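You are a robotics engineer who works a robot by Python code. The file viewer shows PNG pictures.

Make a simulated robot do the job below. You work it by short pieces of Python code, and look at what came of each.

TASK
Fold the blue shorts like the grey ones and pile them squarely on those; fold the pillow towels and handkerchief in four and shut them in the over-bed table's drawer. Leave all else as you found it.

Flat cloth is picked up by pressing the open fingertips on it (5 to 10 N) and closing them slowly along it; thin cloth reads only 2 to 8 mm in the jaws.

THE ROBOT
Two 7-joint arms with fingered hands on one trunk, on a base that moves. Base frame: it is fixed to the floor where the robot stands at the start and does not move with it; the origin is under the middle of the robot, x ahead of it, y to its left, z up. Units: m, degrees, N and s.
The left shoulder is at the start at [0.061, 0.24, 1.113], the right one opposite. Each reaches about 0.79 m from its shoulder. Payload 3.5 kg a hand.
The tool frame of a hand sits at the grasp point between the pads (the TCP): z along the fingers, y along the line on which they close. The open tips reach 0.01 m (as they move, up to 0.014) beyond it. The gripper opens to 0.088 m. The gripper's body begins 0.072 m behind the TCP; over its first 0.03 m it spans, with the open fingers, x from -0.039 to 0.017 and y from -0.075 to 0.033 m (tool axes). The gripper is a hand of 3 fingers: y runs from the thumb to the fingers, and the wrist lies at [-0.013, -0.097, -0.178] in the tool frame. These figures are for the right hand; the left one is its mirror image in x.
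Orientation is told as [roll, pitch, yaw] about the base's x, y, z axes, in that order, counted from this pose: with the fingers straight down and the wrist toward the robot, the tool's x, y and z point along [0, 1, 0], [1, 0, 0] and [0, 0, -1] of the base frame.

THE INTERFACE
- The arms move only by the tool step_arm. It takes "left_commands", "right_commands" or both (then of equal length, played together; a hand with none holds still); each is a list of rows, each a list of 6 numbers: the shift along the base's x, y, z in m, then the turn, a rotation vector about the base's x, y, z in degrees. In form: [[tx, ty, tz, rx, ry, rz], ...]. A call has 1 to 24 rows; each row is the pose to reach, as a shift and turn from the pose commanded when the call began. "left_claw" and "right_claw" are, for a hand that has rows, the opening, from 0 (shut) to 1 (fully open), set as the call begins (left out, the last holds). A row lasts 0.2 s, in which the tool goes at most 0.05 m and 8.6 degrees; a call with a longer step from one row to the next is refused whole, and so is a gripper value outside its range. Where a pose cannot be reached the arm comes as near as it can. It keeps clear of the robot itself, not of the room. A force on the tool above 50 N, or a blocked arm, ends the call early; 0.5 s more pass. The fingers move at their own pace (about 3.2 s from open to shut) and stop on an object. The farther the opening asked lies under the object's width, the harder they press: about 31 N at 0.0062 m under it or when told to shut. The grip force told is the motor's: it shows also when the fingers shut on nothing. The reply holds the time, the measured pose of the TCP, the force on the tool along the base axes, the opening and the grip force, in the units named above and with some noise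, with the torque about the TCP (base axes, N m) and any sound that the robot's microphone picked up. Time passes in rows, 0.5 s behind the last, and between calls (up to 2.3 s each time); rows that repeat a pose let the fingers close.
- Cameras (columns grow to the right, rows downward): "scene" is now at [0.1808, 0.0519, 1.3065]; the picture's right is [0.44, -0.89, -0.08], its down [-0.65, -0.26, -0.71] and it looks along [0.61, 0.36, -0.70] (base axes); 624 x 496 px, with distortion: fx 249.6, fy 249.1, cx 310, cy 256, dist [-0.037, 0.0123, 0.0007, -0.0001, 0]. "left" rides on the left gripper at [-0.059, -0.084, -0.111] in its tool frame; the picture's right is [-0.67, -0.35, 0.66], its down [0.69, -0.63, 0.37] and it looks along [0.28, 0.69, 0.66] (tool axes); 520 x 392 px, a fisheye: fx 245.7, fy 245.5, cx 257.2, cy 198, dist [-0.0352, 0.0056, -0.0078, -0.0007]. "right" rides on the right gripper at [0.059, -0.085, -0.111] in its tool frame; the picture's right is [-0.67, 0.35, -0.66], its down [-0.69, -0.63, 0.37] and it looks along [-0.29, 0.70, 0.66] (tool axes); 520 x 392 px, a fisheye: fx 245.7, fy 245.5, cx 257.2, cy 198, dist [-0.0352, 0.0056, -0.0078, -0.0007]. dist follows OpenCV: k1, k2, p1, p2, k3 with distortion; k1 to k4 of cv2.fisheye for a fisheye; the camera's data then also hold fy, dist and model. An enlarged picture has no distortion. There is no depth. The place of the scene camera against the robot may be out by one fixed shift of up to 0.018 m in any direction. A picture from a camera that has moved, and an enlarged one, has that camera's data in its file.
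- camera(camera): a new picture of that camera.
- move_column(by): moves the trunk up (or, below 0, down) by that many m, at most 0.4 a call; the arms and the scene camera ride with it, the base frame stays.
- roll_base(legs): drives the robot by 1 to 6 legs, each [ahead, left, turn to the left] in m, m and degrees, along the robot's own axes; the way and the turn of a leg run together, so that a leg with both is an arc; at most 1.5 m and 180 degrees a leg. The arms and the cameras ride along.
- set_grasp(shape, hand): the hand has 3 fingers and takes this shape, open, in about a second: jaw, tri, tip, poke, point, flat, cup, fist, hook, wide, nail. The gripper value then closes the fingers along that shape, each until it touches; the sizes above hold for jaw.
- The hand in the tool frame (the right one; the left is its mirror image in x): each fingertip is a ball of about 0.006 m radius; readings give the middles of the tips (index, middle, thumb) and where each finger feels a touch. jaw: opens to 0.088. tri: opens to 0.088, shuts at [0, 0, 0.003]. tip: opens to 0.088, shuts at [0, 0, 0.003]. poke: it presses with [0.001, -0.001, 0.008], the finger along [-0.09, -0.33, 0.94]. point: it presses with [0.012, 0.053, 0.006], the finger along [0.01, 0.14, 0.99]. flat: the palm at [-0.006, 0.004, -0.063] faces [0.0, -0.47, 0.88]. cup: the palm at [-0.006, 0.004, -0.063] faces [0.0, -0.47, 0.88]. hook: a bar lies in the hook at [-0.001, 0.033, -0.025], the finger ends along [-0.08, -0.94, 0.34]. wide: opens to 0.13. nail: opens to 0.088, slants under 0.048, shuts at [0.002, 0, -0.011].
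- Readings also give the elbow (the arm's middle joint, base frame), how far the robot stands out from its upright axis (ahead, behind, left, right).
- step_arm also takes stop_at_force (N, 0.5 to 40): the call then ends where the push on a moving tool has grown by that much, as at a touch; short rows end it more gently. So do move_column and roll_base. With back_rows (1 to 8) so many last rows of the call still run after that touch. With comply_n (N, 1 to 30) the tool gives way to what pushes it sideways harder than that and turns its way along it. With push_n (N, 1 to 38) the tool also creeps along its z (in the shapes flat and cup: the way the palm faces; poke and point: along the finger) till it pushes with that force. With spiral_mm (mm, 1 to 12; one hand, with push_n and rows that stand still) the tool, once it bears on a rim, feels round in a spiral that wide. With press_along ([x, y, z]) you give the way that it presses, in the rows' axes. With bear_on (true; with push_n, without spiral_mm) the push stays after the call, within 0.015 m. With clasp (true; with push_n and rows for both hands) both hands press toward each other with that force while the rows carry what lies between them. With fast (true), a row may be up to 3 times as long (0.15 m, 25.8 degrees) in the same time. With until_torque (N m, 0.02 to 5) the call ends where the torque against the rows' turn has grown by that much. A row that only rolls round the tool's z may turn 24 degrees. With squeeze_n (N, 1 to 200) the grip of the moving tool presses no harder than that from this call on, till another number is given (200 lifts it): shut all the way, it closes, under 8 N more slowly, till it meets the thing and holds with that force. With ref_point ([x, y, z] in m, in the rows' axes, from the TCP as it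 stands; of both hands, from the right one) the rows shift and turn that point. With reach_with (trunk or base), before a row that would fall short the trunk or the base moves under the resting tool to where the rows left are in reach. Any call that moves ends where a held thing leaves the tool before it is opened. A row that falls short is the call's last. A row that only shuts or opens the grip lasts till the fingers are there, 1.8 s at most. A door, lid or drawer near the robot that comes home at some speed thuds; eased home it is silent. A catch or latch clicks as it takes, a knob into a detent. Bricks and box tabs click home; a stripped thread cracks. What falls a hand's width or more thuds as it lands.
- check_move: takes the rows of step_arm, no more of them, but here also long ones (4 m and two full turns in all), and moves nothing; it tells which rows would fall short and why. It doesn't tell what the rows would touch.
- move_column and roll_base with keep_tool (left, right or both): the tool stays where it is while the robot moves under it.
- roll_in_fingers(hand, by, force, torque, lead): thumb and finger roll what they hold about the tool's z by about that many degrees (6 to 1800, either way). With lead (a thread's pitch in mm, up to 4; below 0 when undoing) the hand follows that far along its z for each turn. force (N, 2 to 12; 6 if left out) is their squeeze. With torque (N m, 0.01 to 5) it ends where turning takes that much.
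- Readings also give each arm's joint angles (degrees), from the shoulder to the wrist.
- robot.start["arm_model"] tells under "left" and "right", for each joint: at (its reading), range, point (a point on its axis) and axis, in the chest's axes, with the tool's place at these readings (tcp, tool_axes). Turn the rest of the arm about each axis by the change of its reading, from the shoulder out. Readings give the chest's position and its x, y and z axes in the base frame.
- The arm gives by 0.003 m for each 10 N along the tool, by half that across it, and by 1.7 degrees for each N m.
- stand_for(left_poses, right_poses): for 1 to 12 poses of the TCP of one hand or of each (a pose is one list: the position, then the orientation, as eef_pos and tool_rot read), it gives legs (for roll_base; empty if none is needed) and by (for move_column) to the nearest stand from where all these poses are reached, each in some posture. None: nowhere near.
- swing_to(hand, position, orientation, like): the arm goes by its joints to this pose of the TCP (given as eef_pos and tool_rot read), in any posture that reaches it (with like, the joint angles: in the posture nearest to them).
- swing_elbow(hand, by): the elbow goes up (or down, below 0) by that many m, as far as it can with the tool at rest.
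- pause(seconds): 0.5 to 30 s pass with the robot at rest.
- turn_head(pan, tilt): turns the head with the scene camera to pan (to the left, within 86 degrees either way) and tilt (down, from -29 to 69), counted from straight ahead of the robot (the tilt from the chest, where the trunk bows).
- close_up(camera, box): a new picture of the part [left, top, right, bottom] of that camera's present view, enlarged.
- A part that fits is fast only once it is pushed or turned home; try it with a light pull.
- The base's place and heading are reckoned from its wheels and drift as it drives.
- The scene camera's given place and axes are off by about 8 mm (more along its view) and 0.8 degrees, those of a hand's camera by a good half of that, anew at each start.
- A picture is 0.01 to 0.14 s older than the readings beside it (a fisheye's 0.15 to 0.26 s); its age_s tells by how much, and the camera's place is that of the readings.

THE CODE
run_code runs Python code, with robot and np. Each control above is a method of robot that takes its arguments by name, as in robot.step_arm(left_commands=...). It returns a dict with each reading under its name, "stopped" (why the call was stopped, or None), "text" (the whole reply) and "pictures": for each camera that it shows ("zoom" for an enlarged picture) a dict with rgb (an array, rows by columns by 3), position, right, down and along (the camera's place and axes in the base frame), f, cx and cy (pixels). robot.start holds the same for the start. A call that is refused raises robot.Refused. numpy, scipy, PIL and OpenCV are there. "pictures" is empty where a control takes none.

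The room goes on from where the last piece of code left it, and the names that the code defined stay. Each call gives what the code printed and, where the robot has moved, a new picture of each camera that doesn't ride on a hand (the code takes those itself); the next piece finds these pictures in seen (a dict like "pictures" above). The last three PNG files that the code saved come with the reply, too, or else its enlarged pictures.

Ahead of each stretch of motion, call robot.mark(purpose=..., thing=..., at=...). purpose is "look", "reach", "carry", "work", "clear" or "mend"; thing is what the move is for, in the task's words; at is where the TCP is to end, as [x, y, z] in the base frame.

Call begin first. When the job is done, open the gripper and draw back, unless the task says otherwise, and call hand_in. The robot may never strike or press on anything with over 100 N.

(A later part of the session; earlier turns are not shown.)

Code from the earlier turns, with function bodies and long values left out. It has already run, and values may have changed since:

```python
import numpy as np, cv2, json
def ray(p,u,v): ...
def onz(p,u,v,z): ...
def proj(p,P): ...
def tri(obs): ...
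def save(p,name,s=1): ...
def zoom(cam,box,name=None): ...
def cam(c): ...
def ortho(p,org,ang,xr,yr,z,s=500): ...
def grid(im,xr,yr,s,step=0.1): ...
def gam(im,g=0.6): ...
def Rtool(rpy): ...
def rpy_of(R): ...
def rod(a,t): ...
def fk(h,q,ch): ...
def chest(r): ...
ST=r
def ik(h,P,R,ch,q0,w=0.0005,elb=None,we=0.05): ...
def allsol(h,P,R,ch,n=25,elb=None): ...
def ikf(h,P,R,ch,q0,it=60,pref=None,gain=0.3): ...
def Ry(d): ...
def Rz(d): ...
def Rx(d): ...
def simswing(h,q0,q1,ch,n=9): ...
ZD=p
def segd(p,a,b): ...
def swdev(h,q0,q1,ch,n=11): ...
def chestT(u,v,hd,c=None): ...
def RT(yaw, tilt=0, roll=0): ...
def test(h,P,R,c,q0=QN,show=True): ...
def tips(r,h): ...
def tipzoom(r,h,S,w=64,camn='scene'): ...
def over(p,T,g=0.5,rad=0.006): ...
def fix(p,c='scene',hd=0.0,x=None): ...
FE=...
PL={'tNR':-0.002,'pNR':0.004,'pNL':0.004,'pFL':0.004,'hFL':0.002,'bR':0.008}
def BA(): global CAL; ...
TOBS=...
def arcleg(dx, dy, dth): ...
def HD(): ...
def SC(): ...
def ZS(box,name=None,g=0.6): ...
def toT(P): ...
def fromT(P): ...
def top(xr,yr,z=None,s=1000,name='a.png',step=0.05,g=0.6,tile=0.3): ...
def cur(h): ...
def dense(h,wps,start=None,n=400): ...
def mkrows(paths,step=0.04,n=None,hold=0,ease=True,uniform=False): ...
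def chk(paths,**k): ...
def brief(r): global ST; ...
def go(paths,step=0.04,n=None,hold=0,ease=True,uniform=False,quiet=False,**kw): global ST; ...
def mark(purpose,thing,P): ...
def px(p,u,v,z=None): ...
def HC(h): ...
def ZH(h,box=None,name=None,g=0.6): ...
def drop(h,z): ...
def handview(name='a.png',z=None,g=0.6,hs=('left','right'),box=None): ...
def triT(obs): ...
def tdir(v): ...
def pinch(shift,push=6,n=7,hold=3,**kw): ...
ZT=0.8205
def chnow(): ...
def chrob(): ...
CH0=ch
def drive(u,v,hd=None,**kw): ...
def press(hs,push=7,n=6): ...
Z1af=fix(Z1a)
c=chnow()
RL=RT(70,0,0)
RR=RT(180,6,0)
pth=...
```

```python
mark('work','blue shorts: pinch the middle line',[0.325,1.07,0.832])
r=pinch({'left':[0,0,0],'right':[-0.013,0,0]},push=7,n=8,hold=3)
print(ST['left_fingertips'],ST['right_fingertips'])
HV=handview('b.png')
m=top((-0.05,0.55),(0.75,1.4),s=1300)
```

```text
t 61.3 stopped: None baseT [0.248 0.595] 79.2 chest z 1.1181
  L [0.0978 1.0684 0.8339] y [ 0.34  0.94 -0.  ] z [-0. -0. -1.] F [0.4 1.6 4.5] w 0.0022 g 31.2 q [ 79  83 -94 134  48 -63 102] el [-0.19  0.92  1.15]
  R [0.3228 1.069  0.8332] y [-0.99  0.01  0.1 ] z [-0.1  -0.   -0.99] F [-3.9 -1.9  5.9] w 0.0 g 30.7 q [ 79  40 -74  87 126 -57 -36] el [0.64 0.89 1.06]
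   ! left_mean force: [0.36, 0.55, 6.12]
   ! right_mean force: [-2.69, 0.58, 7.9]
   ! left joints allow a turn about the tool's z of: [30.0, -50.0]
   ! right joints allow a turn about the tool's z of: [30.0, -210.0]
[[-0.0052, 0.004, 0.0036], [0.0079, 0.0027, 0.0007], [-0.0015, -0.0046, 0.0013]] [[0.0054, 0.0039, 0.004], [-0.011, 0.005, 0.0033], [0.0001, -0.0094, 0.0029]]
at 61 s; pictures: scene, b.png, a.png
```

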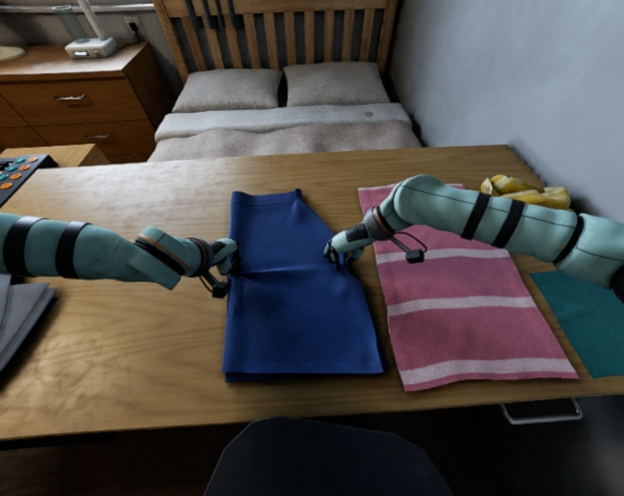

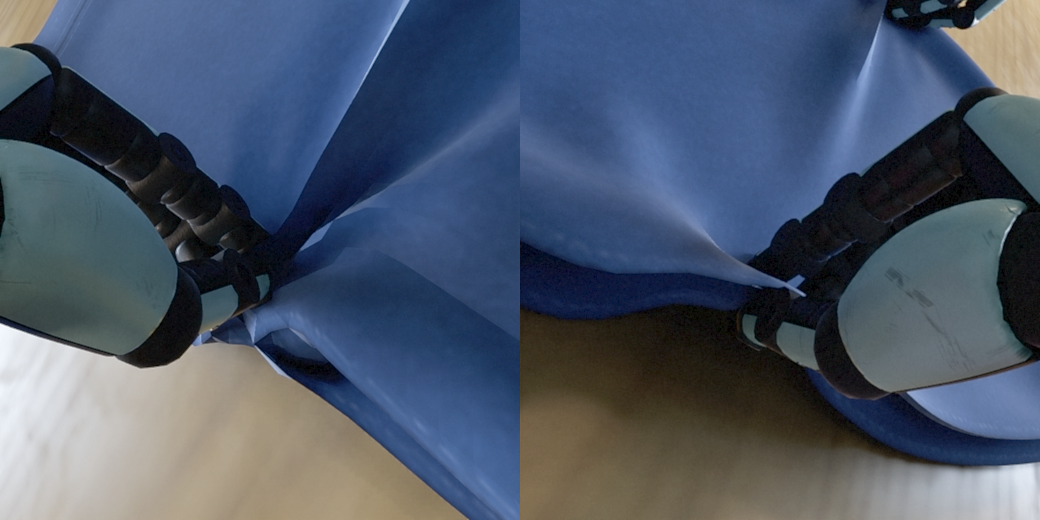

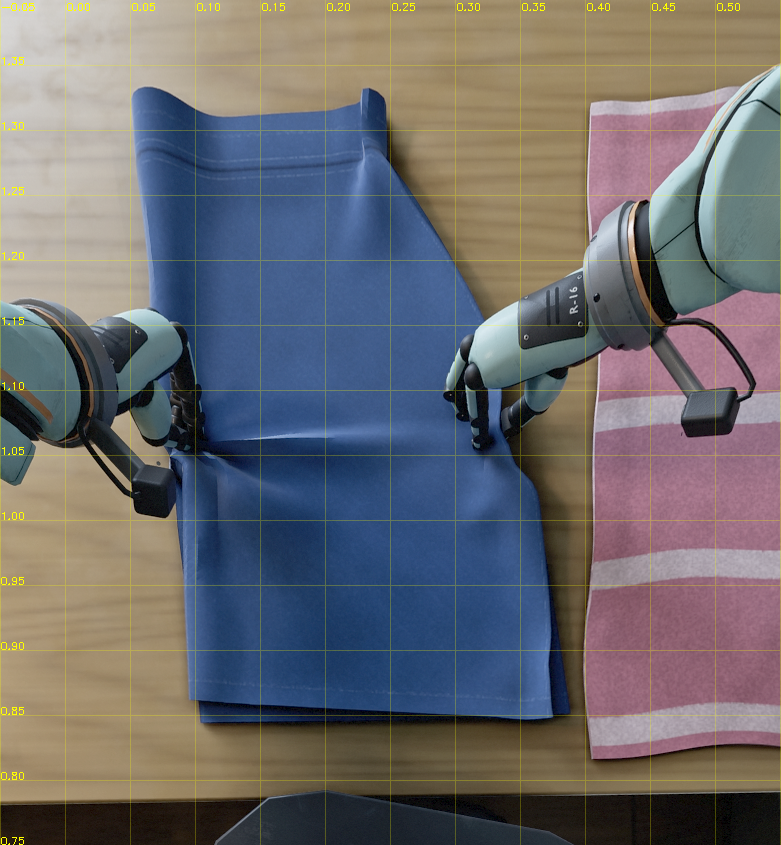

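```python
mark('carry','blue shorts: fold at the middle and take to the grey ones',[-0.31,0.855,0.885])
pth={'left':[([0.098,1.072,0.88],RT(75,0,0)),([0.099,1.085,0.95],RT(78,0,0))],'right':[([0.323,1.072,0.88],RT(180,14)),([0.324,1.085,0.95],RT(180,25))]}
if chk(pth):
    r=go(pth,step=0.02)
    HV=handview('b.png',box=None)
    save(np.hstack([gam(cam('left')['rgb']),gam(cam('right')['rgb'])]),'a.png')
```

```text
every row is in reach
t 63.4 stopped: None baseT [0.248 0.595] 79.2 chest z 1.1179
  L [0.0986 1.0863 0.948 ] y [ 0.21  0.98 -0.  ] z [-0. -0. -1.] F [-1.  -0.1 -1. ] w 0.0 g 30.5 q [ 95  89 -87 137  78 -75 100] el [-0.2  0.9  1.2]
  R [0.3256 1.0865 0.9472] y [-0.91 -0.    0.42] z [-0.42  0.   -0.91] F [-2.8 -1.   1.3] w 0.0 g 30.8 q [ 76  45 -59  87 145 -62 -45] el [0.67 0.87 1.06]
   ! left joints allow a turn about the tool's z of: [130.0, -50.0]
   ! right joints allow a turn about the tool's z of: [40.0, -60.0]
at 64 s; pictures: scene, b.png, a.png
```

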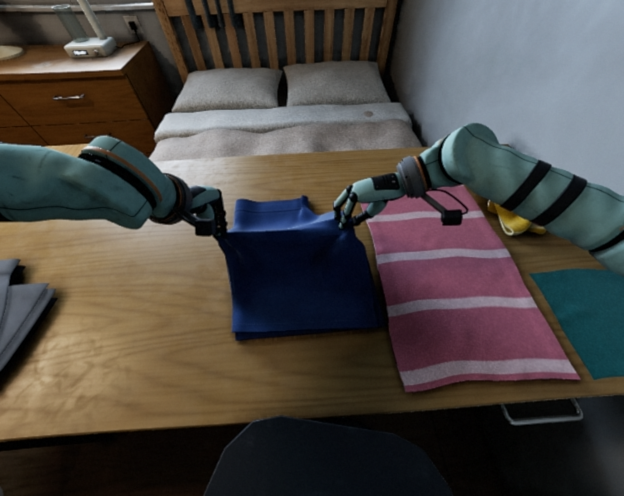

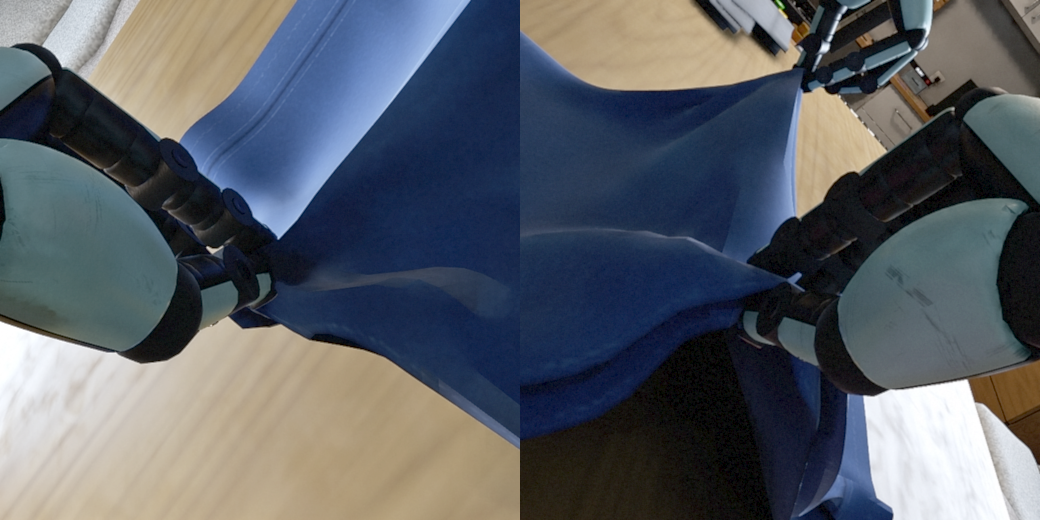

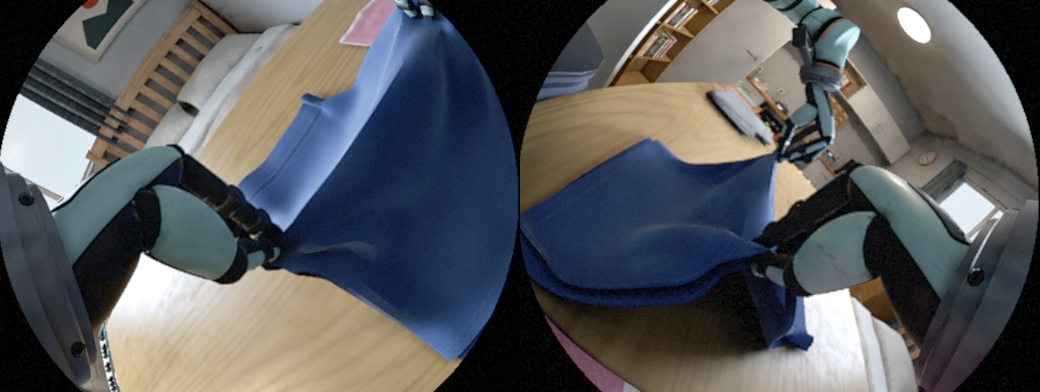

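```python
r=robot.move_column(by=0.13); brief(r); print(chrob()); CH13=chrob()
PL_,RL=cur('left'); PR_,RR=cur('right')
pth={'left':[(PL_+[-0.01,0.0,0.05],None)],'right':[(PR_+[-0.01,0.0,0.05],None)]}
print(chk(pth))
save(np.hstack([gam(cam('left')['rgb']),gam(cam('right')['rgb'])]),'a.png')
for st in ((0.01,0.60,90),):
    c=chestT(*st,c=CH13); print(st)
    for P,t in (([-0.54,1.12,1.125],35),([-0.54,0.97,1.0],15),([-0.54,0.855,0.885],0),([-0.54,0.855,0.885],-25)):
        test('left',P,Rx(t)@RT(78),c,np.array([40,80,-30,90,90,-80,20.]))
        test('right',np.array(P)+[0.227,0,0],Rx(t)@RT(180,25),c,np.array([90,10,-70,80,80,-57,30.]))
```

```text
t 65.7 stopped: None baseT [0.248 0.595] 79.2 chest z 1.2514
  L [0.0983 1.0866 1.0764] y [0.21 0.98 0.  ] z [ 0.  0. -1.] F [-0.6 -0.8 -0.6] w 0.0 g 30.8 q [ 71  80 -68 127  79 -80  94] el [-0.2   0.88  1.29]
  R [0.3251 1.0866 1.0757] y [-0.91 -0.    0.42] z [-0.42 -0.   -0.91] F [-3.  -1.3 -1.1] w 0.0 g 30.6 q [ 62  28 -38  72 134 -86 -37] el [0.61 0.84 1.14]
(array([-0.013 ,  0.0002,  1.2514]), array([[ 0.9988, -0.0021,  0.0481],
       [ 0.0021,  1.    ,  0.0011],
       [-0.0481, -0.001 ,  0.9988]]))
every row is in reach
True
(0.01, 0.6, 90)
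  left [-0.54   1.12   1.125] err 0.000 0.0 mg 58 [  6  73  11  86 105 -38 -22] el [-0.52  0.66  1.17]
  right [-0.313  1.12   1.125] err 0.000 0.0 mg 14 [ 93  -9 -65  36 111 -29 -59] el [0.09 0.9  1.24]
  left [-0.54  0.97  1.  ] err 0.000 0.0 mg 38 [-28  71  23 100 106 -43 -19] el [-0.51  0.55  1.18]
  right [-0.313  0.97   1.   ] err 0.000 0.0 mg 19 [ 82  -4 -83  67  66 -19   6] el [0.13 0.91 1.18]
  left [-0.54   0.855  0.885] err 0.000 0.0 mg 39 [-10 107 -51 101  47  18  32] el [-0.52  0.64  1.32]
  right [-0.313  0.855  0.885] err 0.000 0.0 mg 12 [ 62 -10 -88  66  51 -17  17] el [0.12 0.86 1.09]
  left [-0.54   0.855  0.885] err 0.000 0.0 mg 46 [-17  93 -18  93 117 -49  -8] el [-0.53  0.62  1.26]
  right [-0.313  0.855  0.885] err 0.000 0.0 mg 8 [ 56 -15 -76  51 116 -31 -32] el [0.11 0.84 1.07]
at 67 s; pictures: scene, a.png
```

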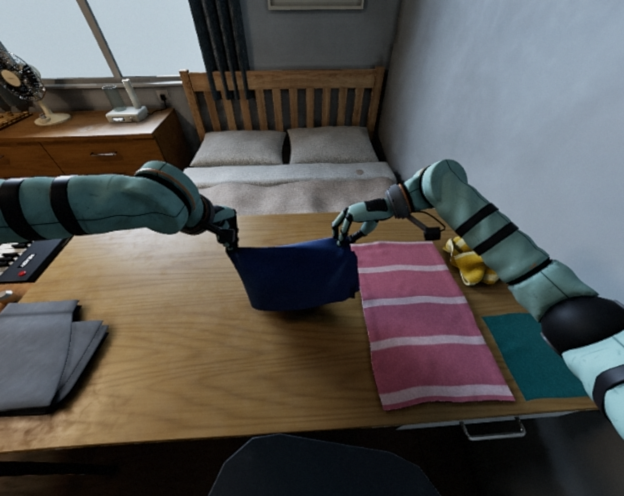

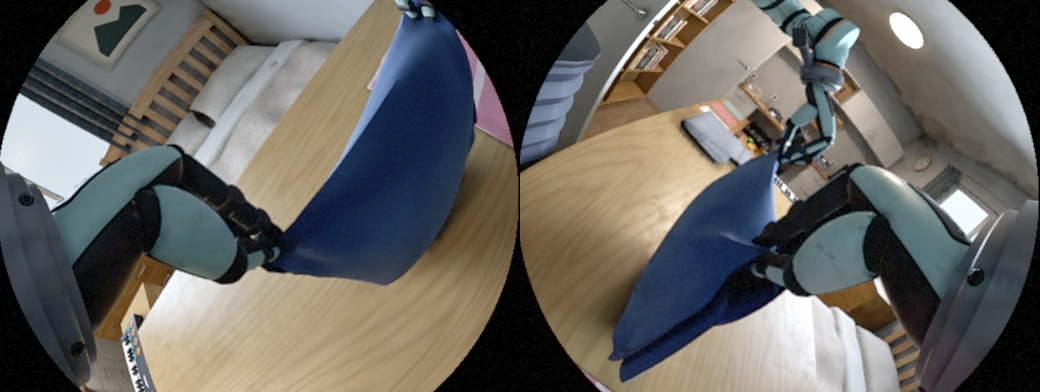

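```python
ZDr=ZH('right',[10,0,190,180],'a.png',0.5)
G4=ZS([0,280,170,430],'b.png')
```

```text
at 69 s; pictures: a.png, b.png
```

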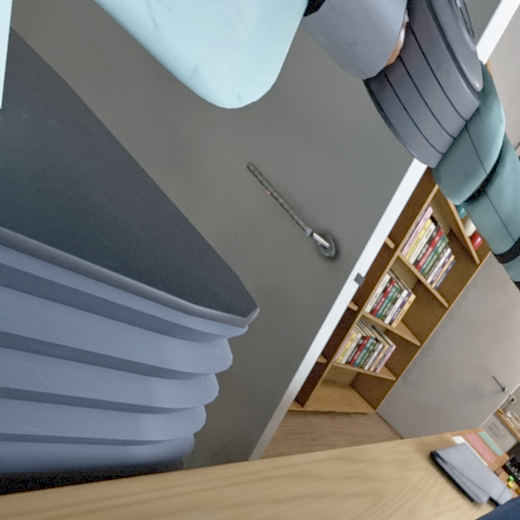

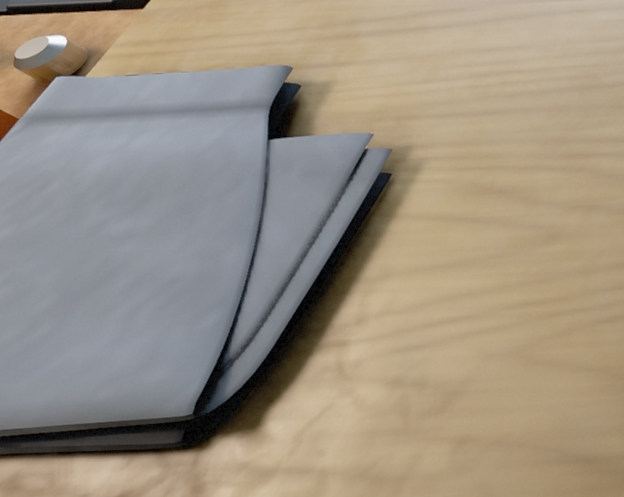

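```python
print('rose',triT([(fix(ZD),268,158),(ZDr,328,245)]),'lever end',triT([(fix(ZD),145,443),(ZDr,250,166)]))
for uv in ((352,272),(255,450),(413,160),(362,277)):
    o,d=ray(ZDr,*uv); o2,d2=ray(fix(ZD),360,127)
    t=np.linalg.solve(np.array([d[:2],-d2[:2]]).T,(o2-o)[:2]); print(uv,toT(o+t[0]*d))
for nm,ob in {'waist ear':[(Z1af,419,145),(G4,292,67)],'near right top':[(Z1af,420,309),(G4,193,414)],'hem1':[(Z1af,508,185),(G4,374,134)],'FL':[(Z1af,224,141),(G4,56,76)]}.items(): print(nm,triT(ob))
def doorclear(pts,dc=np.array([[-0.325,0.455],[-0.325,-0.4]])):
    best=9
    for a,b in ((pts[1],pts[3]),(pts[3],pts[5])):
        for s in np.linspace(0,1,12): best=min(best,segd((a+(b-a)*s)[:2],dc[0],dc[1]))
    return best-0.02
for nm,C in (('low',CH0),('high',CH13)):
  for st in ((0.0,0.61,90),(0.0,0.61,96)):
    c=chestT(*st,c=C); print(nm,st)
    ql=np.array([40,80,-30,90,90,-80,20.]); qr=np.array([90,10,-70,80,80,-57,30.])
    for P,t in (([-0.54,1.12,1.125],30),([-0.54,0.97,1.0],10),([-0.54,0.855,0.885],-10)):
        ql,e,a,pts=test('left',P,Rx(t)@RT(70),c,ql); print('     door',round(doorclear(pts),3))
        qr,*_=test('right',np.array(P)+[0.227,0,0],Rx(t)@RT(175,30),c,qr)
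```

```text
rose (array([-0.3243,  0.4112,  1.0033]), array([0.0009, 0.0009])) lever end (array([-0.2804,  0.2854,  1.0014]), array([0.0013, 0.0013]))
(352, 272) [-0.3306  0.4691  1.0031]
(255, 450) [-0.3321  0.4705  0.41  ]
(413, 160) [-0.3299  0.4685  1.2483]
(362, 277) [-0.3438  0.4811  1.0107]
waist ear (array([-0.3808,  1.1057,  0.8572]), array([0.002, 0.002]))
near right top (array([-0.2893,  0.8468,  0.8619]), array([0.0011, 0.0011]))
hem1 (array([-0.2834,  1.0419,  0.854 ]), array([0.0009, 0.0009]))
FL (array([-0.5686,  1.1032,  0.8607]), array([0.0021, 0.0021]))
low (0.0, 0.61, 90)
  left [-0.54   1.12   1.125] err 0.000 0.0 mg 48 [ 12  81  34  89 116 -71  -8] el [-0.54  0.72  1.08]
     door 0.211
  right [-0.313  1.12   1.125] err 0.000 0.0 mg 30 [108   7 -61  63  89 -34 -15] el [0.13 0.98 1.16]
  left [-0.54  0.97  1.  ] err 0.000 0.0 mg 36 [-15  64  55 107 121 -95   2] el [-0.52  0.62  1.01]
     door 0.173
  right [-0.313  0.97   1.   ] err 0.000 0.0 mg 29 [ 96   7 -71  91  53 -37  42] el [0.15 0.98 1.09]
  left [-0.54   0.855  0.885] err 0.000 0.0 mg 31 [ -28   53   53  113  121 -107    3] el [-0.49  0.54  0.99]
     door 0.131
  right [-0.313  0.855  0.885] err 0.000 0.0 mg 22 [ 78  -1 -80  96  36 -38  63] el [0.14 0.95 0.99]
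low (0.0, 0.61, 96)
  left [-0.54   1.12   1.125] err 0.000 0.0 mg 48 [ 31  82  13  86 115 -68  -9] el [-0.54  0.71  1.09]
     door 0.193
  right [-0.313  1.12   1.125] err 0.000 0.0 mg 38 [103  15 -60  72  79 -37  -3] el [0.13 1.01 1.15]
  left [-0.54  0.97  1.  ] err 0.000 0.0 mg 38 [ -7  71  42 105 120 -87   1] el [-0.53  0.6   1.03]
     door 0.155
  right [-0.313  0.97   1.   ] err 0.000 0.0 mg 34 [ 89  12 -66  97  51 -46  43] el [0.14 1.   1.07]
  left [-0.54   0.855  0.885] err 0.000 0.0 mg 32 [ -23   61   43  111  119 -100    2] el [-0.51  0.53  1.01]
     door 0.121
  right [-0.313  0.855  0.885] err 0.000 0.0 mg 26 [ 72   4 -77 101  34 -44  63] el [0.13 0.96 0.97]
high (0.0, 0.61, 90)
  left [-0.54   1.12   1.125] err 0.000 0.0 mg 54 [  8  72  13  85 110 -51 -25] el [-0.53  0.68  1.17]
     door 0.172
  right [-0.313  1.12   1.125] err 0.000 0.0 mg 20 [ 89  -3 -67  49 104 -22 -49] el [0.11 0.93 1.22]
  left [-0.54  0.97  1.  ] err 0.000 0.0 mg 44 [-19  62  29  99 107 -68 -17] el [-0.51  0.58  1.13]
     door 0.134
  right [-0.313  0.97   1.   ] err 0.000 0.0 mg 21 [ 73  -1 -78  73  49 -21  19] el [0.14 0.91 1.14]
  left [-0.54   0.855  0.885] err 0.000 0.0 mg 40 [-25  50  28  98 101 -84 -15] el [-0.48  0.54  1.09]
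     door 0.108
  right [-0.313  0.855  0.885] err 0.000 0.0 mg 15 [ 55  -7 -85  70  44 -15  25] el [0.14 0.86 1.06]
high (0.0, 0.61, 96)
  left [-0.54   1.12   1.125] err 0.000 0.0 mg 56 [ 24  68   1  81 107 -54 -25] el [-0.52  0.69  1.16]
     door 0.157
  right [-0.313  1.12   1.125] err 0.000 0.0 mg 30 [ 88   8 -72  60  85 -17 -25] el [0.13 0.96 1.23]
  left [-0.54  0.97  1.  ] err 0.000 0.0 mg 47 [ -7  68  14  96 108 -63 -18] el [-0.52  0.57  1.14]
     door 0.12
  right [-0.313  0.97   1.   ] err 0.000 0.0 mg 27 [ 66   4 -72  80  43 -28  23] el [0.15 0.93 1.12]
  left [-0.54   0.855  0.885] err 0.000 0.0 mg 47 [-18  63  12  96 104 -72 -16] el [-0.5   0.53  1.12]
     door 0.099
  right [-0.313  0.855  0.885] err 0.000 0.0 mg 20 [ 50  -2 -80  75  36 -20  31] el [0.14 0.87 1.04]
at 69 s; pictures: none, as the robot has not moved
```

```python
r=drive(0.005,0.605,93)
r=robot.turn_head(pan=32,tilt=50); ST=r
m=top((-0.7,0.0),(0.72,1.3),z=ZT+0.04,s=1400)
save(np.hstack([gam(cam('left')['rgb']),gam(cam('right')['rgb'])]),'b.png')
```

```text
t 71.0 stopped: None baseT [0.004 0.605] 93.3 chest z 1.2514
  L [-0.2599  1.0454  1.0776] y [-0.03  1.    0.  ] z [ 0.  0. -1.] F [ 0.9  0.9 -1.3] w 0.0 g 31.0 q [ 71  80 -67 127  80 -80  94] el [-0.5   0.78  1.29]
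  R [-0.0399  1.0993  1.0769] y [-0.88 -0.22  0.42] z [-0.4  -0.1  -0.91] F [-2.5 -2.  -0.2] w 0.0 g 31.0 q [ 62  28 -38  72 134 -85 -36] el [0.3  0.93 1.14]
at 73 s; pictures: scene, a.png, b.png
```

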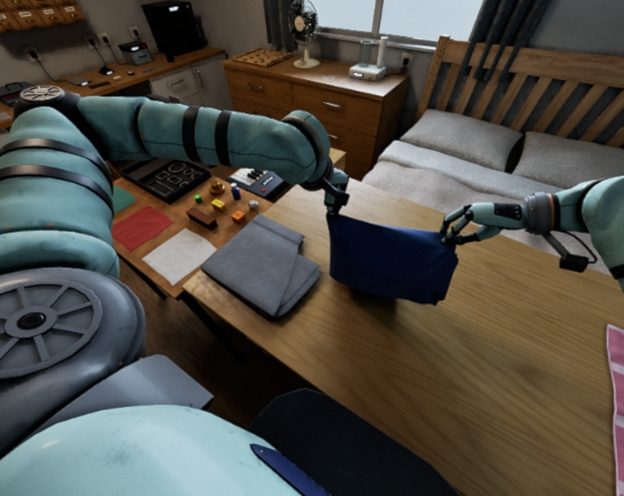

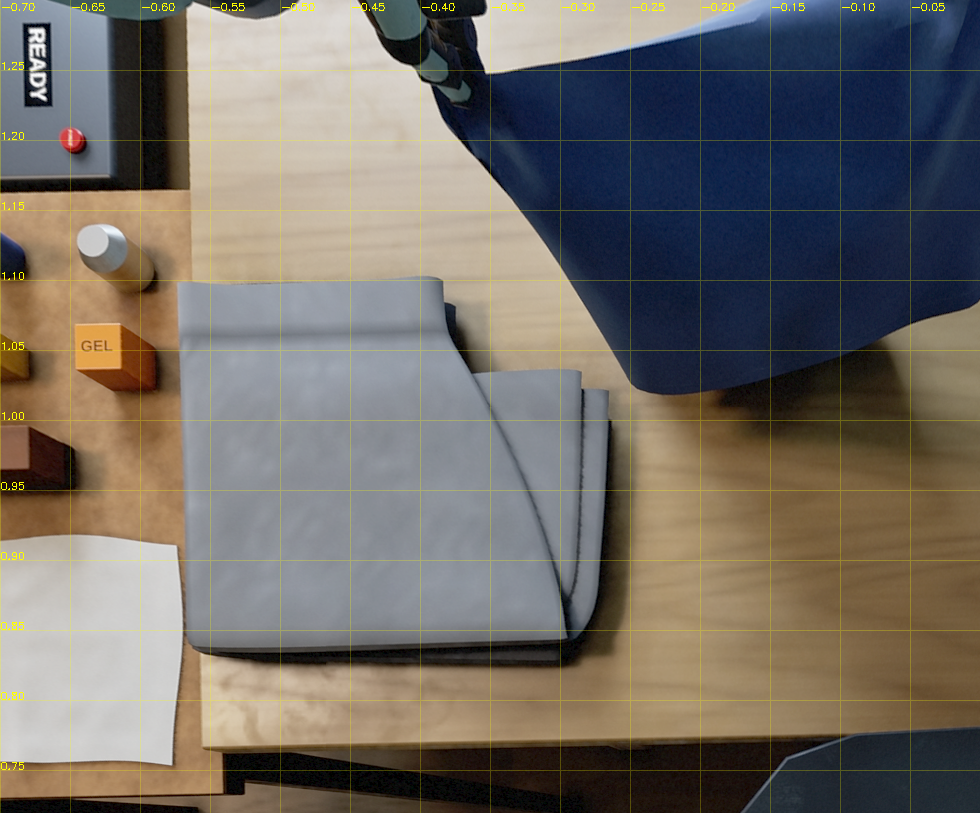

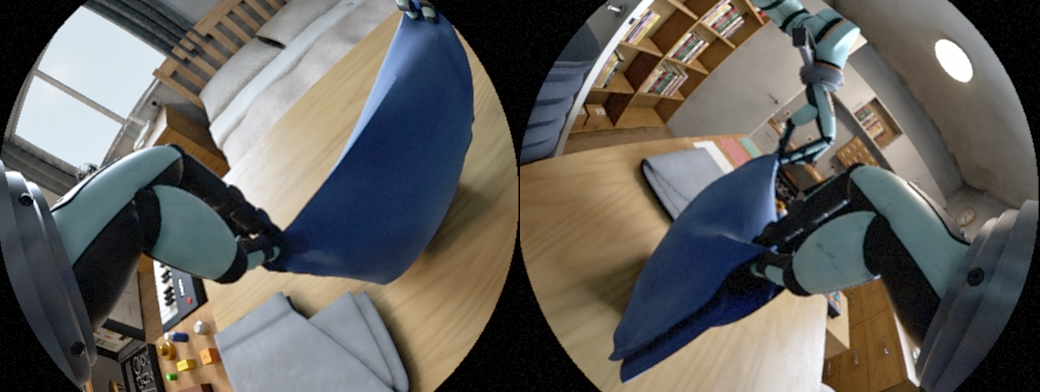

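```python
G5=ZS([190,205,345,328],'a.png'); 
ZLg=ZH('left',[200,250,430,392],'b.png')
ZRg=ZH('right',[60,130,300,392],'c.png')
```

```text
at 73 s; pictures: a.png, b.png, c.png
```

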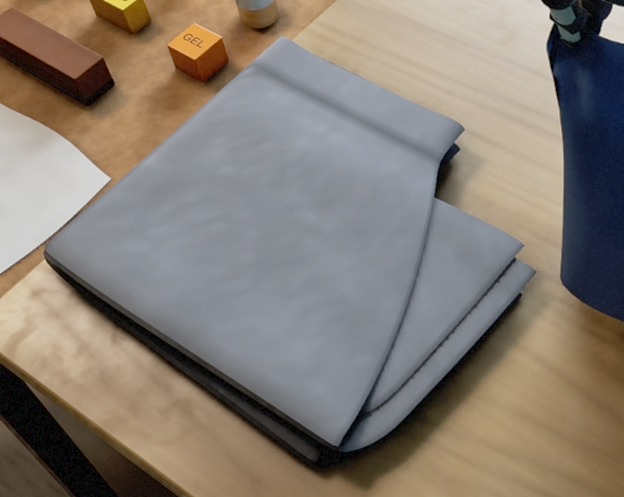

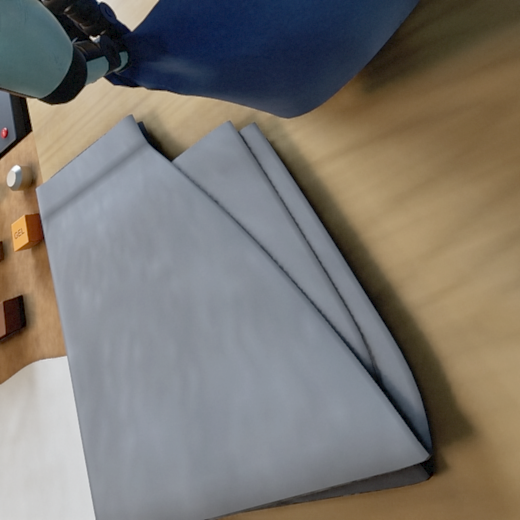

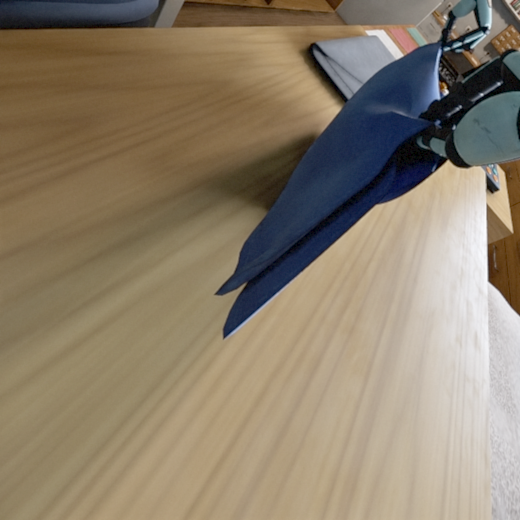

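```python
for nm,ob in {'ear':[(G5,464,129),(ZLg,132,115)],'NR':[(G5,339,447),(ZLg,429,459)],'hem1':[(G5,524,246),(ZLg,229,121)],'FL':[(G5,283,38),(ZLg,37,189)]}.items(): print(nm,triT(ob))
print('NL',px(G5,46,255,0.858), 'NR', px(ZLg,429,459,0.86),px(G5,339,447,0.86),'FL',px(ZLg,37,189,0.86),px(G5,283,38,0.86))
Sx=SC(); Lx=HC('left'); Rx_=HC('right')
print('hem left',triT([(Sx,331,277),(Lx,388,283)]),'hem right',triT([(Sx,444,300),(ZRg,215,294)]))
uL,uR=-0.545,-0.319
def pair(v,z,t,tl=20,du=0):
    return ([uL+du,v,z],Rx(t)@RT(80)),([uR+du,v+0.005,z],Rx(t)@RT(178,tl))
seq=[pair(1.10,1.135,12,25,0.17),pair(1.12,1.15,22,22,0.0)]
p1_={'left':[s[0] for s in seq],'right':[s[1] for s in seq]}
seq2=[pair(1.08,1.10,18),pair(0.97,0.99,5),pair(0.865,0.885,-10)]
chk(p1_)
chk({'left':p1_['left']+[s[0] for s in seq2],'right':p1_['right']+[s[1] for s in seq2]})
```

```text
ear (array([-0.4113,  1.1332,  0.8136]), array([0.0005, 0.0005]))
NR (array([-0.3062,  0.852 ,  0.833 ]), array([0.0013, 0.0013]))
hem1 (array([-0.303 ,  1.0627,  0.8127]), array([0.0001, 0.0001]))
FL (array([-0.6033,  1.1235,  0.8263]), array([0.0022, 0.0022]))
NL [-0.5609  0.8374  0.858 ] NR [-0.2993  0.8606  0.86  ] [-0.294  0.845  0.86 ] FL [-0.568   1.1104  0.86  ] [-0.5709  1.0977  0.86  ]
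hem left (array([-0.2421,  1.028 ,  0.8487]), array([0.0013, 0.0013])) hem right (array([0.0257, 1.0923, 0.9044]), array([0.0013, 0.0013]))
every row is in reach
every row is in reach
at 73 s; pictures: scene
```

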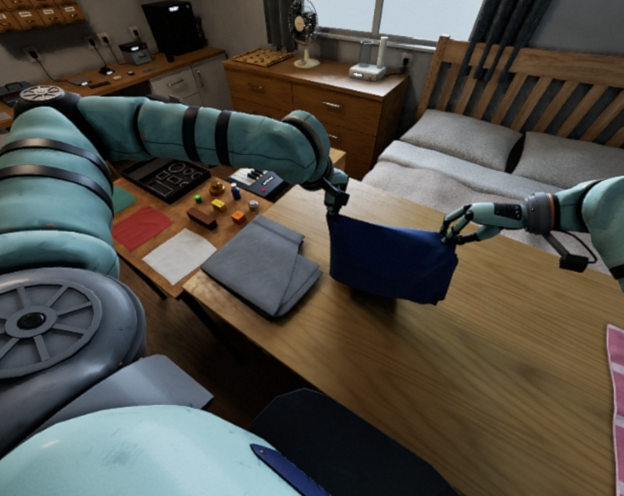

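```python
g5=zoom('scene',[190,205,345,328]); zlg=zoom('left',[200,250,430,392]); hd=HD()
FE['gEar']=[(g5,'scene',hd,(464,129)),(zlg,'left',hd,(132,115))]; PL['gEar']=0.038
FE['gNR']=[(g5,'scene',hd,(339,447)),(zlg,'left',hd,(429,459))]; PL['gNR']=0.04
FE['gH']=[(g5,'scene',hd,(524,246)),(zlg,'left',hd,(229,121))]; PL['gH']=0.033
FE['gFL']=[(g5,'scene',hd,(283,38)),(zlg,'left',hd,(37,189))]; PL['gFL']=0.04
ZPRI=[0.8205,0.001]
def _tz(h):
    T=tips(ST,h); c=proj(Sx,T).mean(0); return zoom('scene',[c[0]-22,c[1]-22,c[0]+22,c[1]+13]),T
tl,TL5=_tz('left'); tr,TR5=_tz('right')
save(np.hstack([over(fix(tl,'scene',hd),TL5)[:490],over(fix(tr,'scene',hd),TR5)[:490]]),'a.png')
PP,zt=BA()
for n in PP: print(n,toT(PP[n]))
save(np.hstack([over(fix(tl,'scene',hd),TL5)[:490],over(fix(tr,'scene',hd),TR5)[:490]]),'b.png')
```

```text
cost 26.07285293527873 zt 0.8200319244696174
[ 0.2  0.3 -0.4 -1.3 -0.2  0.3 -0.2  0.6  0.1 -0.8 -0.2 -1.6 -0.4  0.3 -1.2 -0.2 -0.6 -0.4  0.7 -1.7  1.4]
[-3.8  1.8  0.4  0.5  1.5  0.2 -0.7  1.  -0.8  0.3  0.8 -0.8 -1.1 -0.1 -0.5 -0.5  0.5 -0.2  0.5  0.2 -0.1  0.1 -3.7 -5.9 -0.1 -0.6 -0.2  0.   1.   0.2  0.3
  0.8 -1.5 -0.2 -0.1  0.  -0.  -0.2 -0.3  0.1  0.3 -0.2  0.6  0.9 -0.6  0.4  0.2 -0.2  0.3 -0.5 -0.2 -0.1  0.2  0.1 -0.2 -0.   0.  -0.1 -0.2 -0.3 -0.7  0.3
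  0.4  0.7 -0.5  0.1  0.1 -0.2 -0.3 -0.2  0.4 -0.3  0.2 -0.2 -0.4 -0.3 -0.4  0.1  0.4 -0.   0.3 -0.2  0.   0.6 -0.1 -0.1 -0.4  0.3 -0.  -0.4  0.3 -0.9  0.6
  0.8 -0.4  0.2 -0.  -0.1  0.3 -0.1]
tNR [0.9652 0.8133 0.8179]
pNR [0.7099 0.8319 0.8259]
pNL [0.4108 0.8296 0.8237]
pFL [0.4166 1.3394 0.824 ]
dBR [0.9121 0.8171 0.6816]
dBL [0.4698 0.8098 0.6824]
hFL [0.746  1.0391 0.8213]
bR [0.3964 0.8513 0.828 ]
gEar [-0.3868  1.1047  0.8578]
gNR [-0.2955  0.8471  0.8593]
gH [-0.289   1.0426  0.8523]
gFL [-0.5723  1.1008  0.8598]
at 73 s; pictures: a.png, b.png
```

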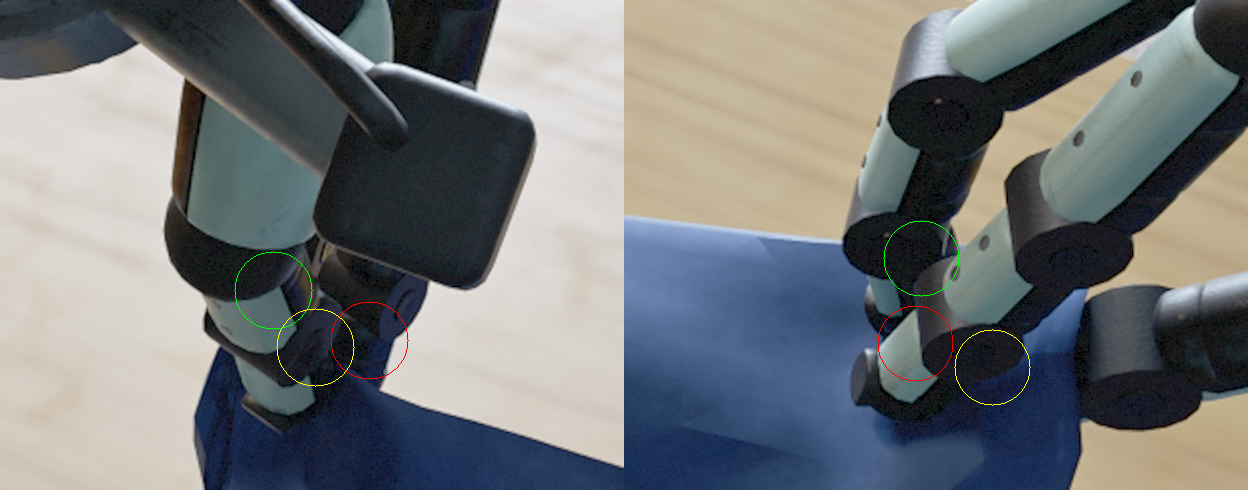

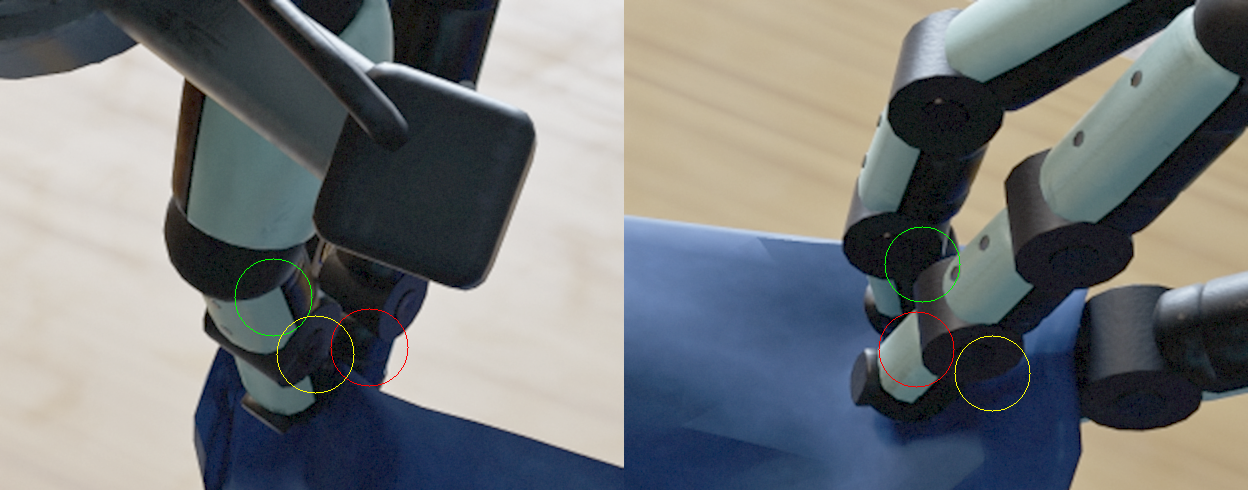

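```python
TOBS=[t for t in TOBS if not (t[1]!='scene' and t[5]==9)]
TOBS+=[(tr,'scene',hd,TR5[0],(281,385),7),(tr,'scene',hd,TR5[1],(276,300),9),(tl,'scene',hd,TL5[2],(292,385),10)]
PP,zt=BA()
for n in PP: print(n,toT(PP[n]))
NRg=toT(PP['gNR']); FLg=toT(PP['gFL']); NLg=px(fix(g5,'scene',hd),46,255,0.858); print(NLg)
uL=NLg[0]+0.019; uR=uL+0.226; print(uL,uR)
seq=[pair(1.095,1.135,12,25,0.17),pair(1.125,1.145,22,22,0.0)]
p1_={'left':[s[0] for s in seq],'right':[s[1] for s in seq]}
r=go(p1_,step=0.028)
save(np.hstack([gam(cam('left')['rgb']),gam(cam('right')['rgb'])]),'b.png')
```

```text
cost 27.763747340910285 zt 0.8205158180490744
[ 0.3  0.1 -0.6 -1.6 -0.6  0.2 -0.2  0.2  0.1 -0.7 -0.9 -1.8 -0.1  0.4 -1.4 -0.3 -0.3 -0.1  0.5 -1.8  1. ]
[-4.5  3.1 -1.   1.   0.3  0.2 -0.8  1.7 -0.9  0.8  0.6 -0.3 -1.3  0.5 -0.6 -0.   0.6  0.2  0.3  0.  -0.2 -0.1  0.2 -0.5  0.   0.1  0.2 -3.6  1.4 -2.8  1.8
 -2.2  0.5  0.8 -1.4 -0.  -0.3 -0.1  0.1 -0.2 -0.3  0.1  0.5 -0.1  0.7  1.1 -0.7  0.4  0.1 -0.2  0.4 -0.3 -0.2 -0.1  0.1  0.1 -0.  -0.   0.1 -0.1 -0.1 -0.2
 -0.7  0.1  0.1  1.  -0.4  0.   0.2 -0.2 -0.2 -0.2  0.5 -0.1  0.2 -0.2 -0.2 -0.4 -0.4  0.1  0.5 -0.1  0.2  0.1 -0.2  0.2 -0.  -0.2 -0.2  0.2 -0.1 -0.1  0.2
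 -0.5  0.4  0.4 -0.2  0.1  0.2 -0.3 -0.  -0. ]
tNR [0.9689 0.8161 0.8187]
pNR [0.7117 0.8342 0.8268]
pNL [0.4118 0.8317 0.8241]
pFL [0.417  1.3448 0.8245]
dBR [0.9155 0.82   0.6819]
dBL [0.47   0.8108 0.6834]
hFL [0.7484 1.0429 0.8221]
bR [0.3974 0.8538 0.8284]
gEar [-0.3871  1.1053  0.8585]
gNR [-0.2948  0.8474  0.8604]
gH [-0.2888  1.043   0.853 ]
gFL [-0.573   1.101   0.8605]
[-0.5625  0.8397  0.858 ]
-0.5434526375576195 -0.31745263755761954
t 76.9 stopped: None baseT [0.004 0.605] 93.3 chest z 1.2508
  L [-0.5436  1.124   1.1451] y [0.17 0.91 0.37] z [-0.    0.37 -0.93] F [ 0.3  0.7 -1.3] w 0.0 g 31.1 q [ 50  97 -54  84 128 -30 -19] el [-0.53  0.68  1.31]
  R [-0.3184  1.1288  1.1449] y [-0.93 -0.11  0.36] z [-0.38  0.36 -0.85] F [-2.  -2.2 -1.3] w 0.0 g 31.1 q [ 93  -8 -49  34 101 -45 -41] el [0.07 0.91 1.24]
   ! left joints allow a turn about the tool's z of: [70.0, 0.0]
   ! right joints allow a turn about the tool's z of: [10.0, 0.0]
at 78 s; pictures: scene, b.png
```

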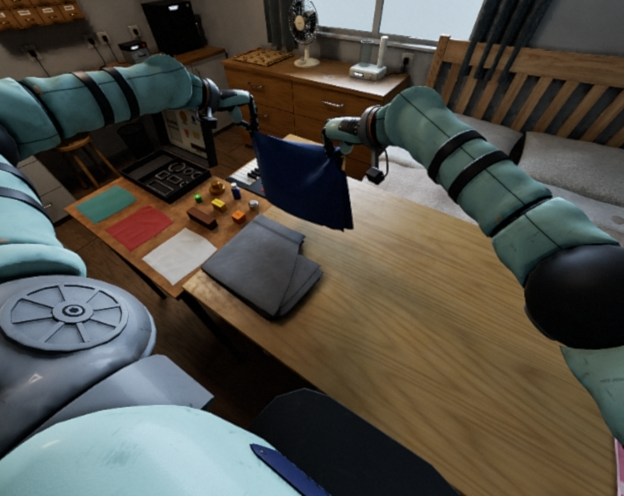

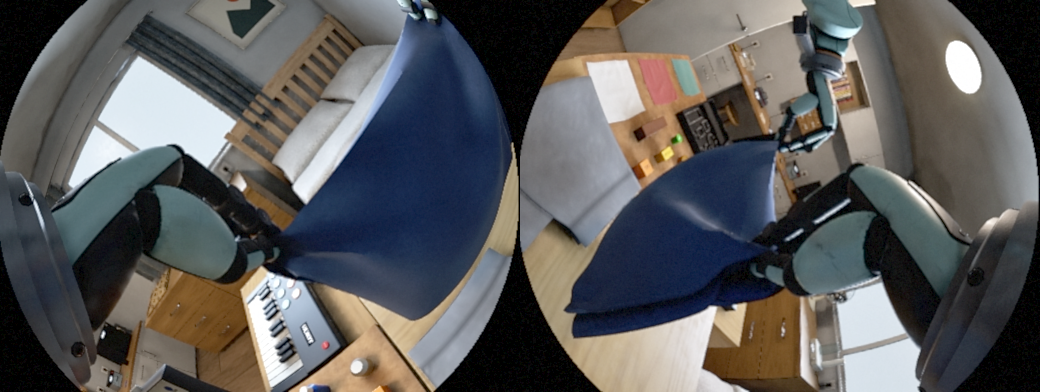

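```python
seq=[pair(1.122,1.10,21,22),pair(1.08,1.075,17,22),pair(1.01,1.027,10,22)]
p2_={'left':[s[0] for s in seq],'right':[s[1] for s in seq]}
if chk(p2_):
    r=go(p2_,step=0.016)
    save(np.hstack([gam(cam('left')['rgb']),gam(cam('right')['rgb'])]),'b.png')
    ZS([180,140,380,330],'a.png')
```

```text
every row is in reach
t 81.5 stopped: None baseT [0.004 0.605] 93.3 chest z 1.251
  L [-0.5438  1.0094  1.0273] y [0.17 0.97 0.17] z [-0.    0.18 -0.98] F [ 1.8  1.  -1.2] w 0.0 g 30.5 q [ 26 108 -53  98 142 -17 -37] el [-0.53  0.64  1.33]
  R [-0.3165  1.015   1.0277] y [-0.93 -0.03  0.37] z [-0.37  0.17 -0.91] F [-3.3 -1.9  0.4] w 0.0 g 30.6 q [ 90   1 -86  63  92 -19  -5] el [0.12 0.93 1.23]
   ! left joints allow a turn about the tool's z of: [230.0, 0.0]
   ! right joints allow a turn about the tool's z of: [0.0, 0.0]
at 82 s; pictures: scene, b.png, a.png
```

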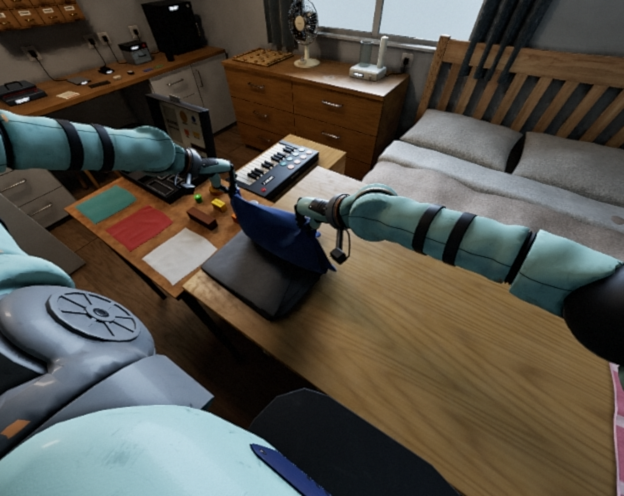

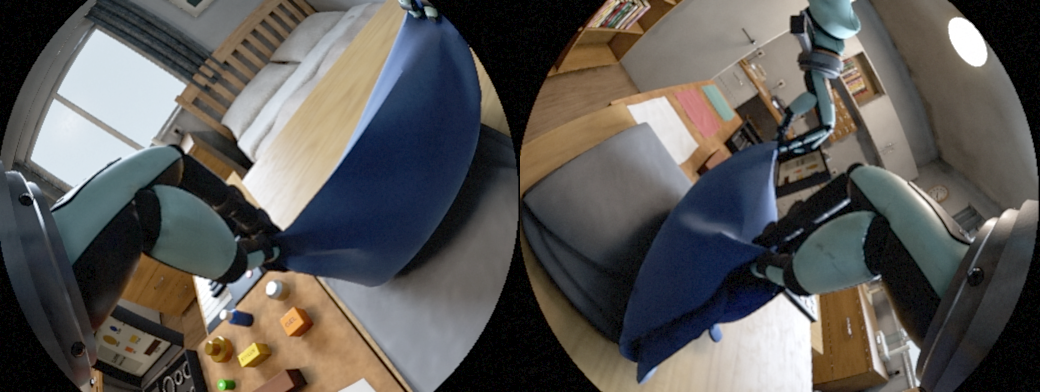

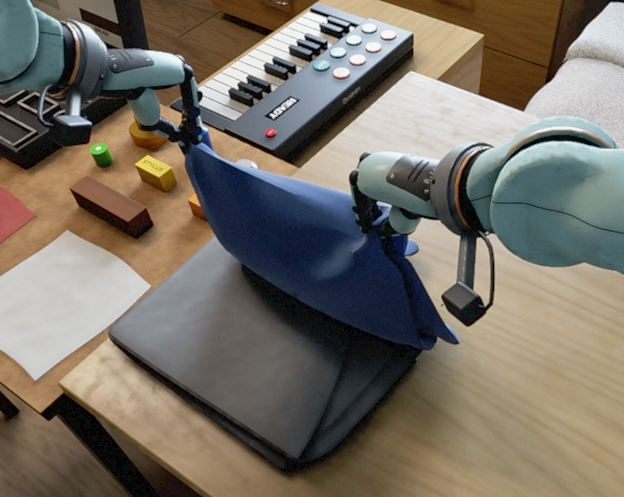

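```python
seq=[pair(0.935,0.962,11,22),pair(0.868,0.895,12,22)]
p3_={'left':[s[0] for s in seq],'right':[s[1] for s in seq]}
c=chnow(); q=np.array(ST['left_joint angles'])
for s in seq:
    q,e,a,pts=test('left',s[0][0],s[0][1],c,q); print(doorclear(pts))
    test('right',s[1][0],s[1][1],c,np.array(ST['right_joint angles']))
if chk(p3_) and doorclear(pts)>0.085:
    r=go(p3_,step=0.016)
    save(np.hstack([gam(cam('left')['rgb']),gam(cam('right')['rgb'])]),'b.png')
    m=top((-0.7,-0.15),(0.72,1.25),z=ZT+0.05,s=1500)
```

```text
left [-0.5435  0.935   0.962 ] err 0.000 0.0 mg 33 [-32  83  11 101 109 -27 -22] el [-0.53  0.55  1.22]
0.10856516586646851
  right [-0.3175  0.94    0.962 ] err 0.000 0.0 mg 20 [ 76  -2 -84  72  48 -26  29] el [0.12 0.92 1.15]
  left [-0.5435  0.868   0.895 ] err 0.000 0.0 mg 34 [-32  52  23 101 100 -47 -31] el [-0.47  0.48  1.1 ]
0.06791843556443612
  right [-0.3175  0.873   0.895 ] err 0.000 0.0 mg 15 [ 60  -7 -85  74  27 -31  36] el [0.12 0.87 1.08]
every row is in reach
at 82 s; pictures: scene
```

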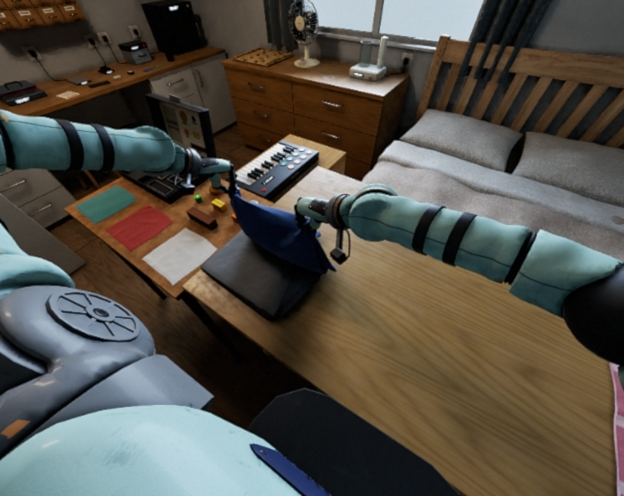

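```python
def lclear():
    p,R,pts,_=fk('left',ST['left_joint angles'],chnow()); return doorclear(pts,np.array([[-0.35,0.45],[-0.35,-0.4]]))
s=pair(0.935,0.962,8,22)
r=go({'left':[(s[0][0],Rx(4)@RT(80))],'right':[s[1]]},step=0.018); print(lclear())
if lclear()>0.115:
    s=pair(0.868,0.895,8,22)
    r=go({'left':[(s[0][0],Rx(-2)@RT(80))],'right':[s[1]]},step=0.018); print(lclear())
save(np.hstack([gam(cam('left')['rgb']),gam(cam('right')['rgb'])]),'b.png')
m=top((-0.7,-0.15),(0.72,1.25),z=ZT+0.05,s=1500)
```

```text
t 83.6 stopped: None baseT [0.004 0.605] 93.3 chest z 1.2514
  L [-0.5436  0.9364  0.9614] y [0.17 0.98 0.07] z [-0.    0.08 -1.  ] F [ 1.9  1.5 -1.3] w 0.0 g 31.0 q [-19 108 -21 101 165 -12 -65] el [-0.53  0.62  1.33]
  R [-0.3178  0.9397  0.9624] y [-0.93 -0.02  0.38] z [-0.37  0.15 -0.91] F [-2.2 -2.1  0. ] w 0.0 g 30.9 q [ 76  -2 -84  73  51 -25  28] el [0.12 0.92 1.16]
   ! left joints allow a turn about the tool's z of: [230.0, 0.0]
   ! right joints allow a turn about the tool's z of: [30.0, -10.0]
0.1408632482987193
t 85.6 stopped: None baseT [0.004 0.605] 93.3 chest z 1.2518
  L [-0.5433  0.867   0.8957] y [ 0.17  0.98 -0.03] z [ 0.   -0.04 -1.  ] F [1.4 1.3 0. ] w 0.0 g 30.3 q [-33 100 -13 101 141 -12 -50] el [-0.53  0.59  1.29]
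  R [-0.3172  0.8731  0.8946] y [-0.93 -0.02  0.37] z [-0.37  0.14 -0.92] F [-2.  -2.1  1.1] w 0.0 g 31.0 q [ 62  -7 -85  74  32 -30  35] el [0.12 0.88 1.09]
   ! left joints allow a turn about the tool's z of: [230.0, 0.0]
   ! right joints allow a turn about the tool's z of: [20.0, -20.0]
0.12625436290077527
at 86 s; pictures: scene, b.png, a.png
```

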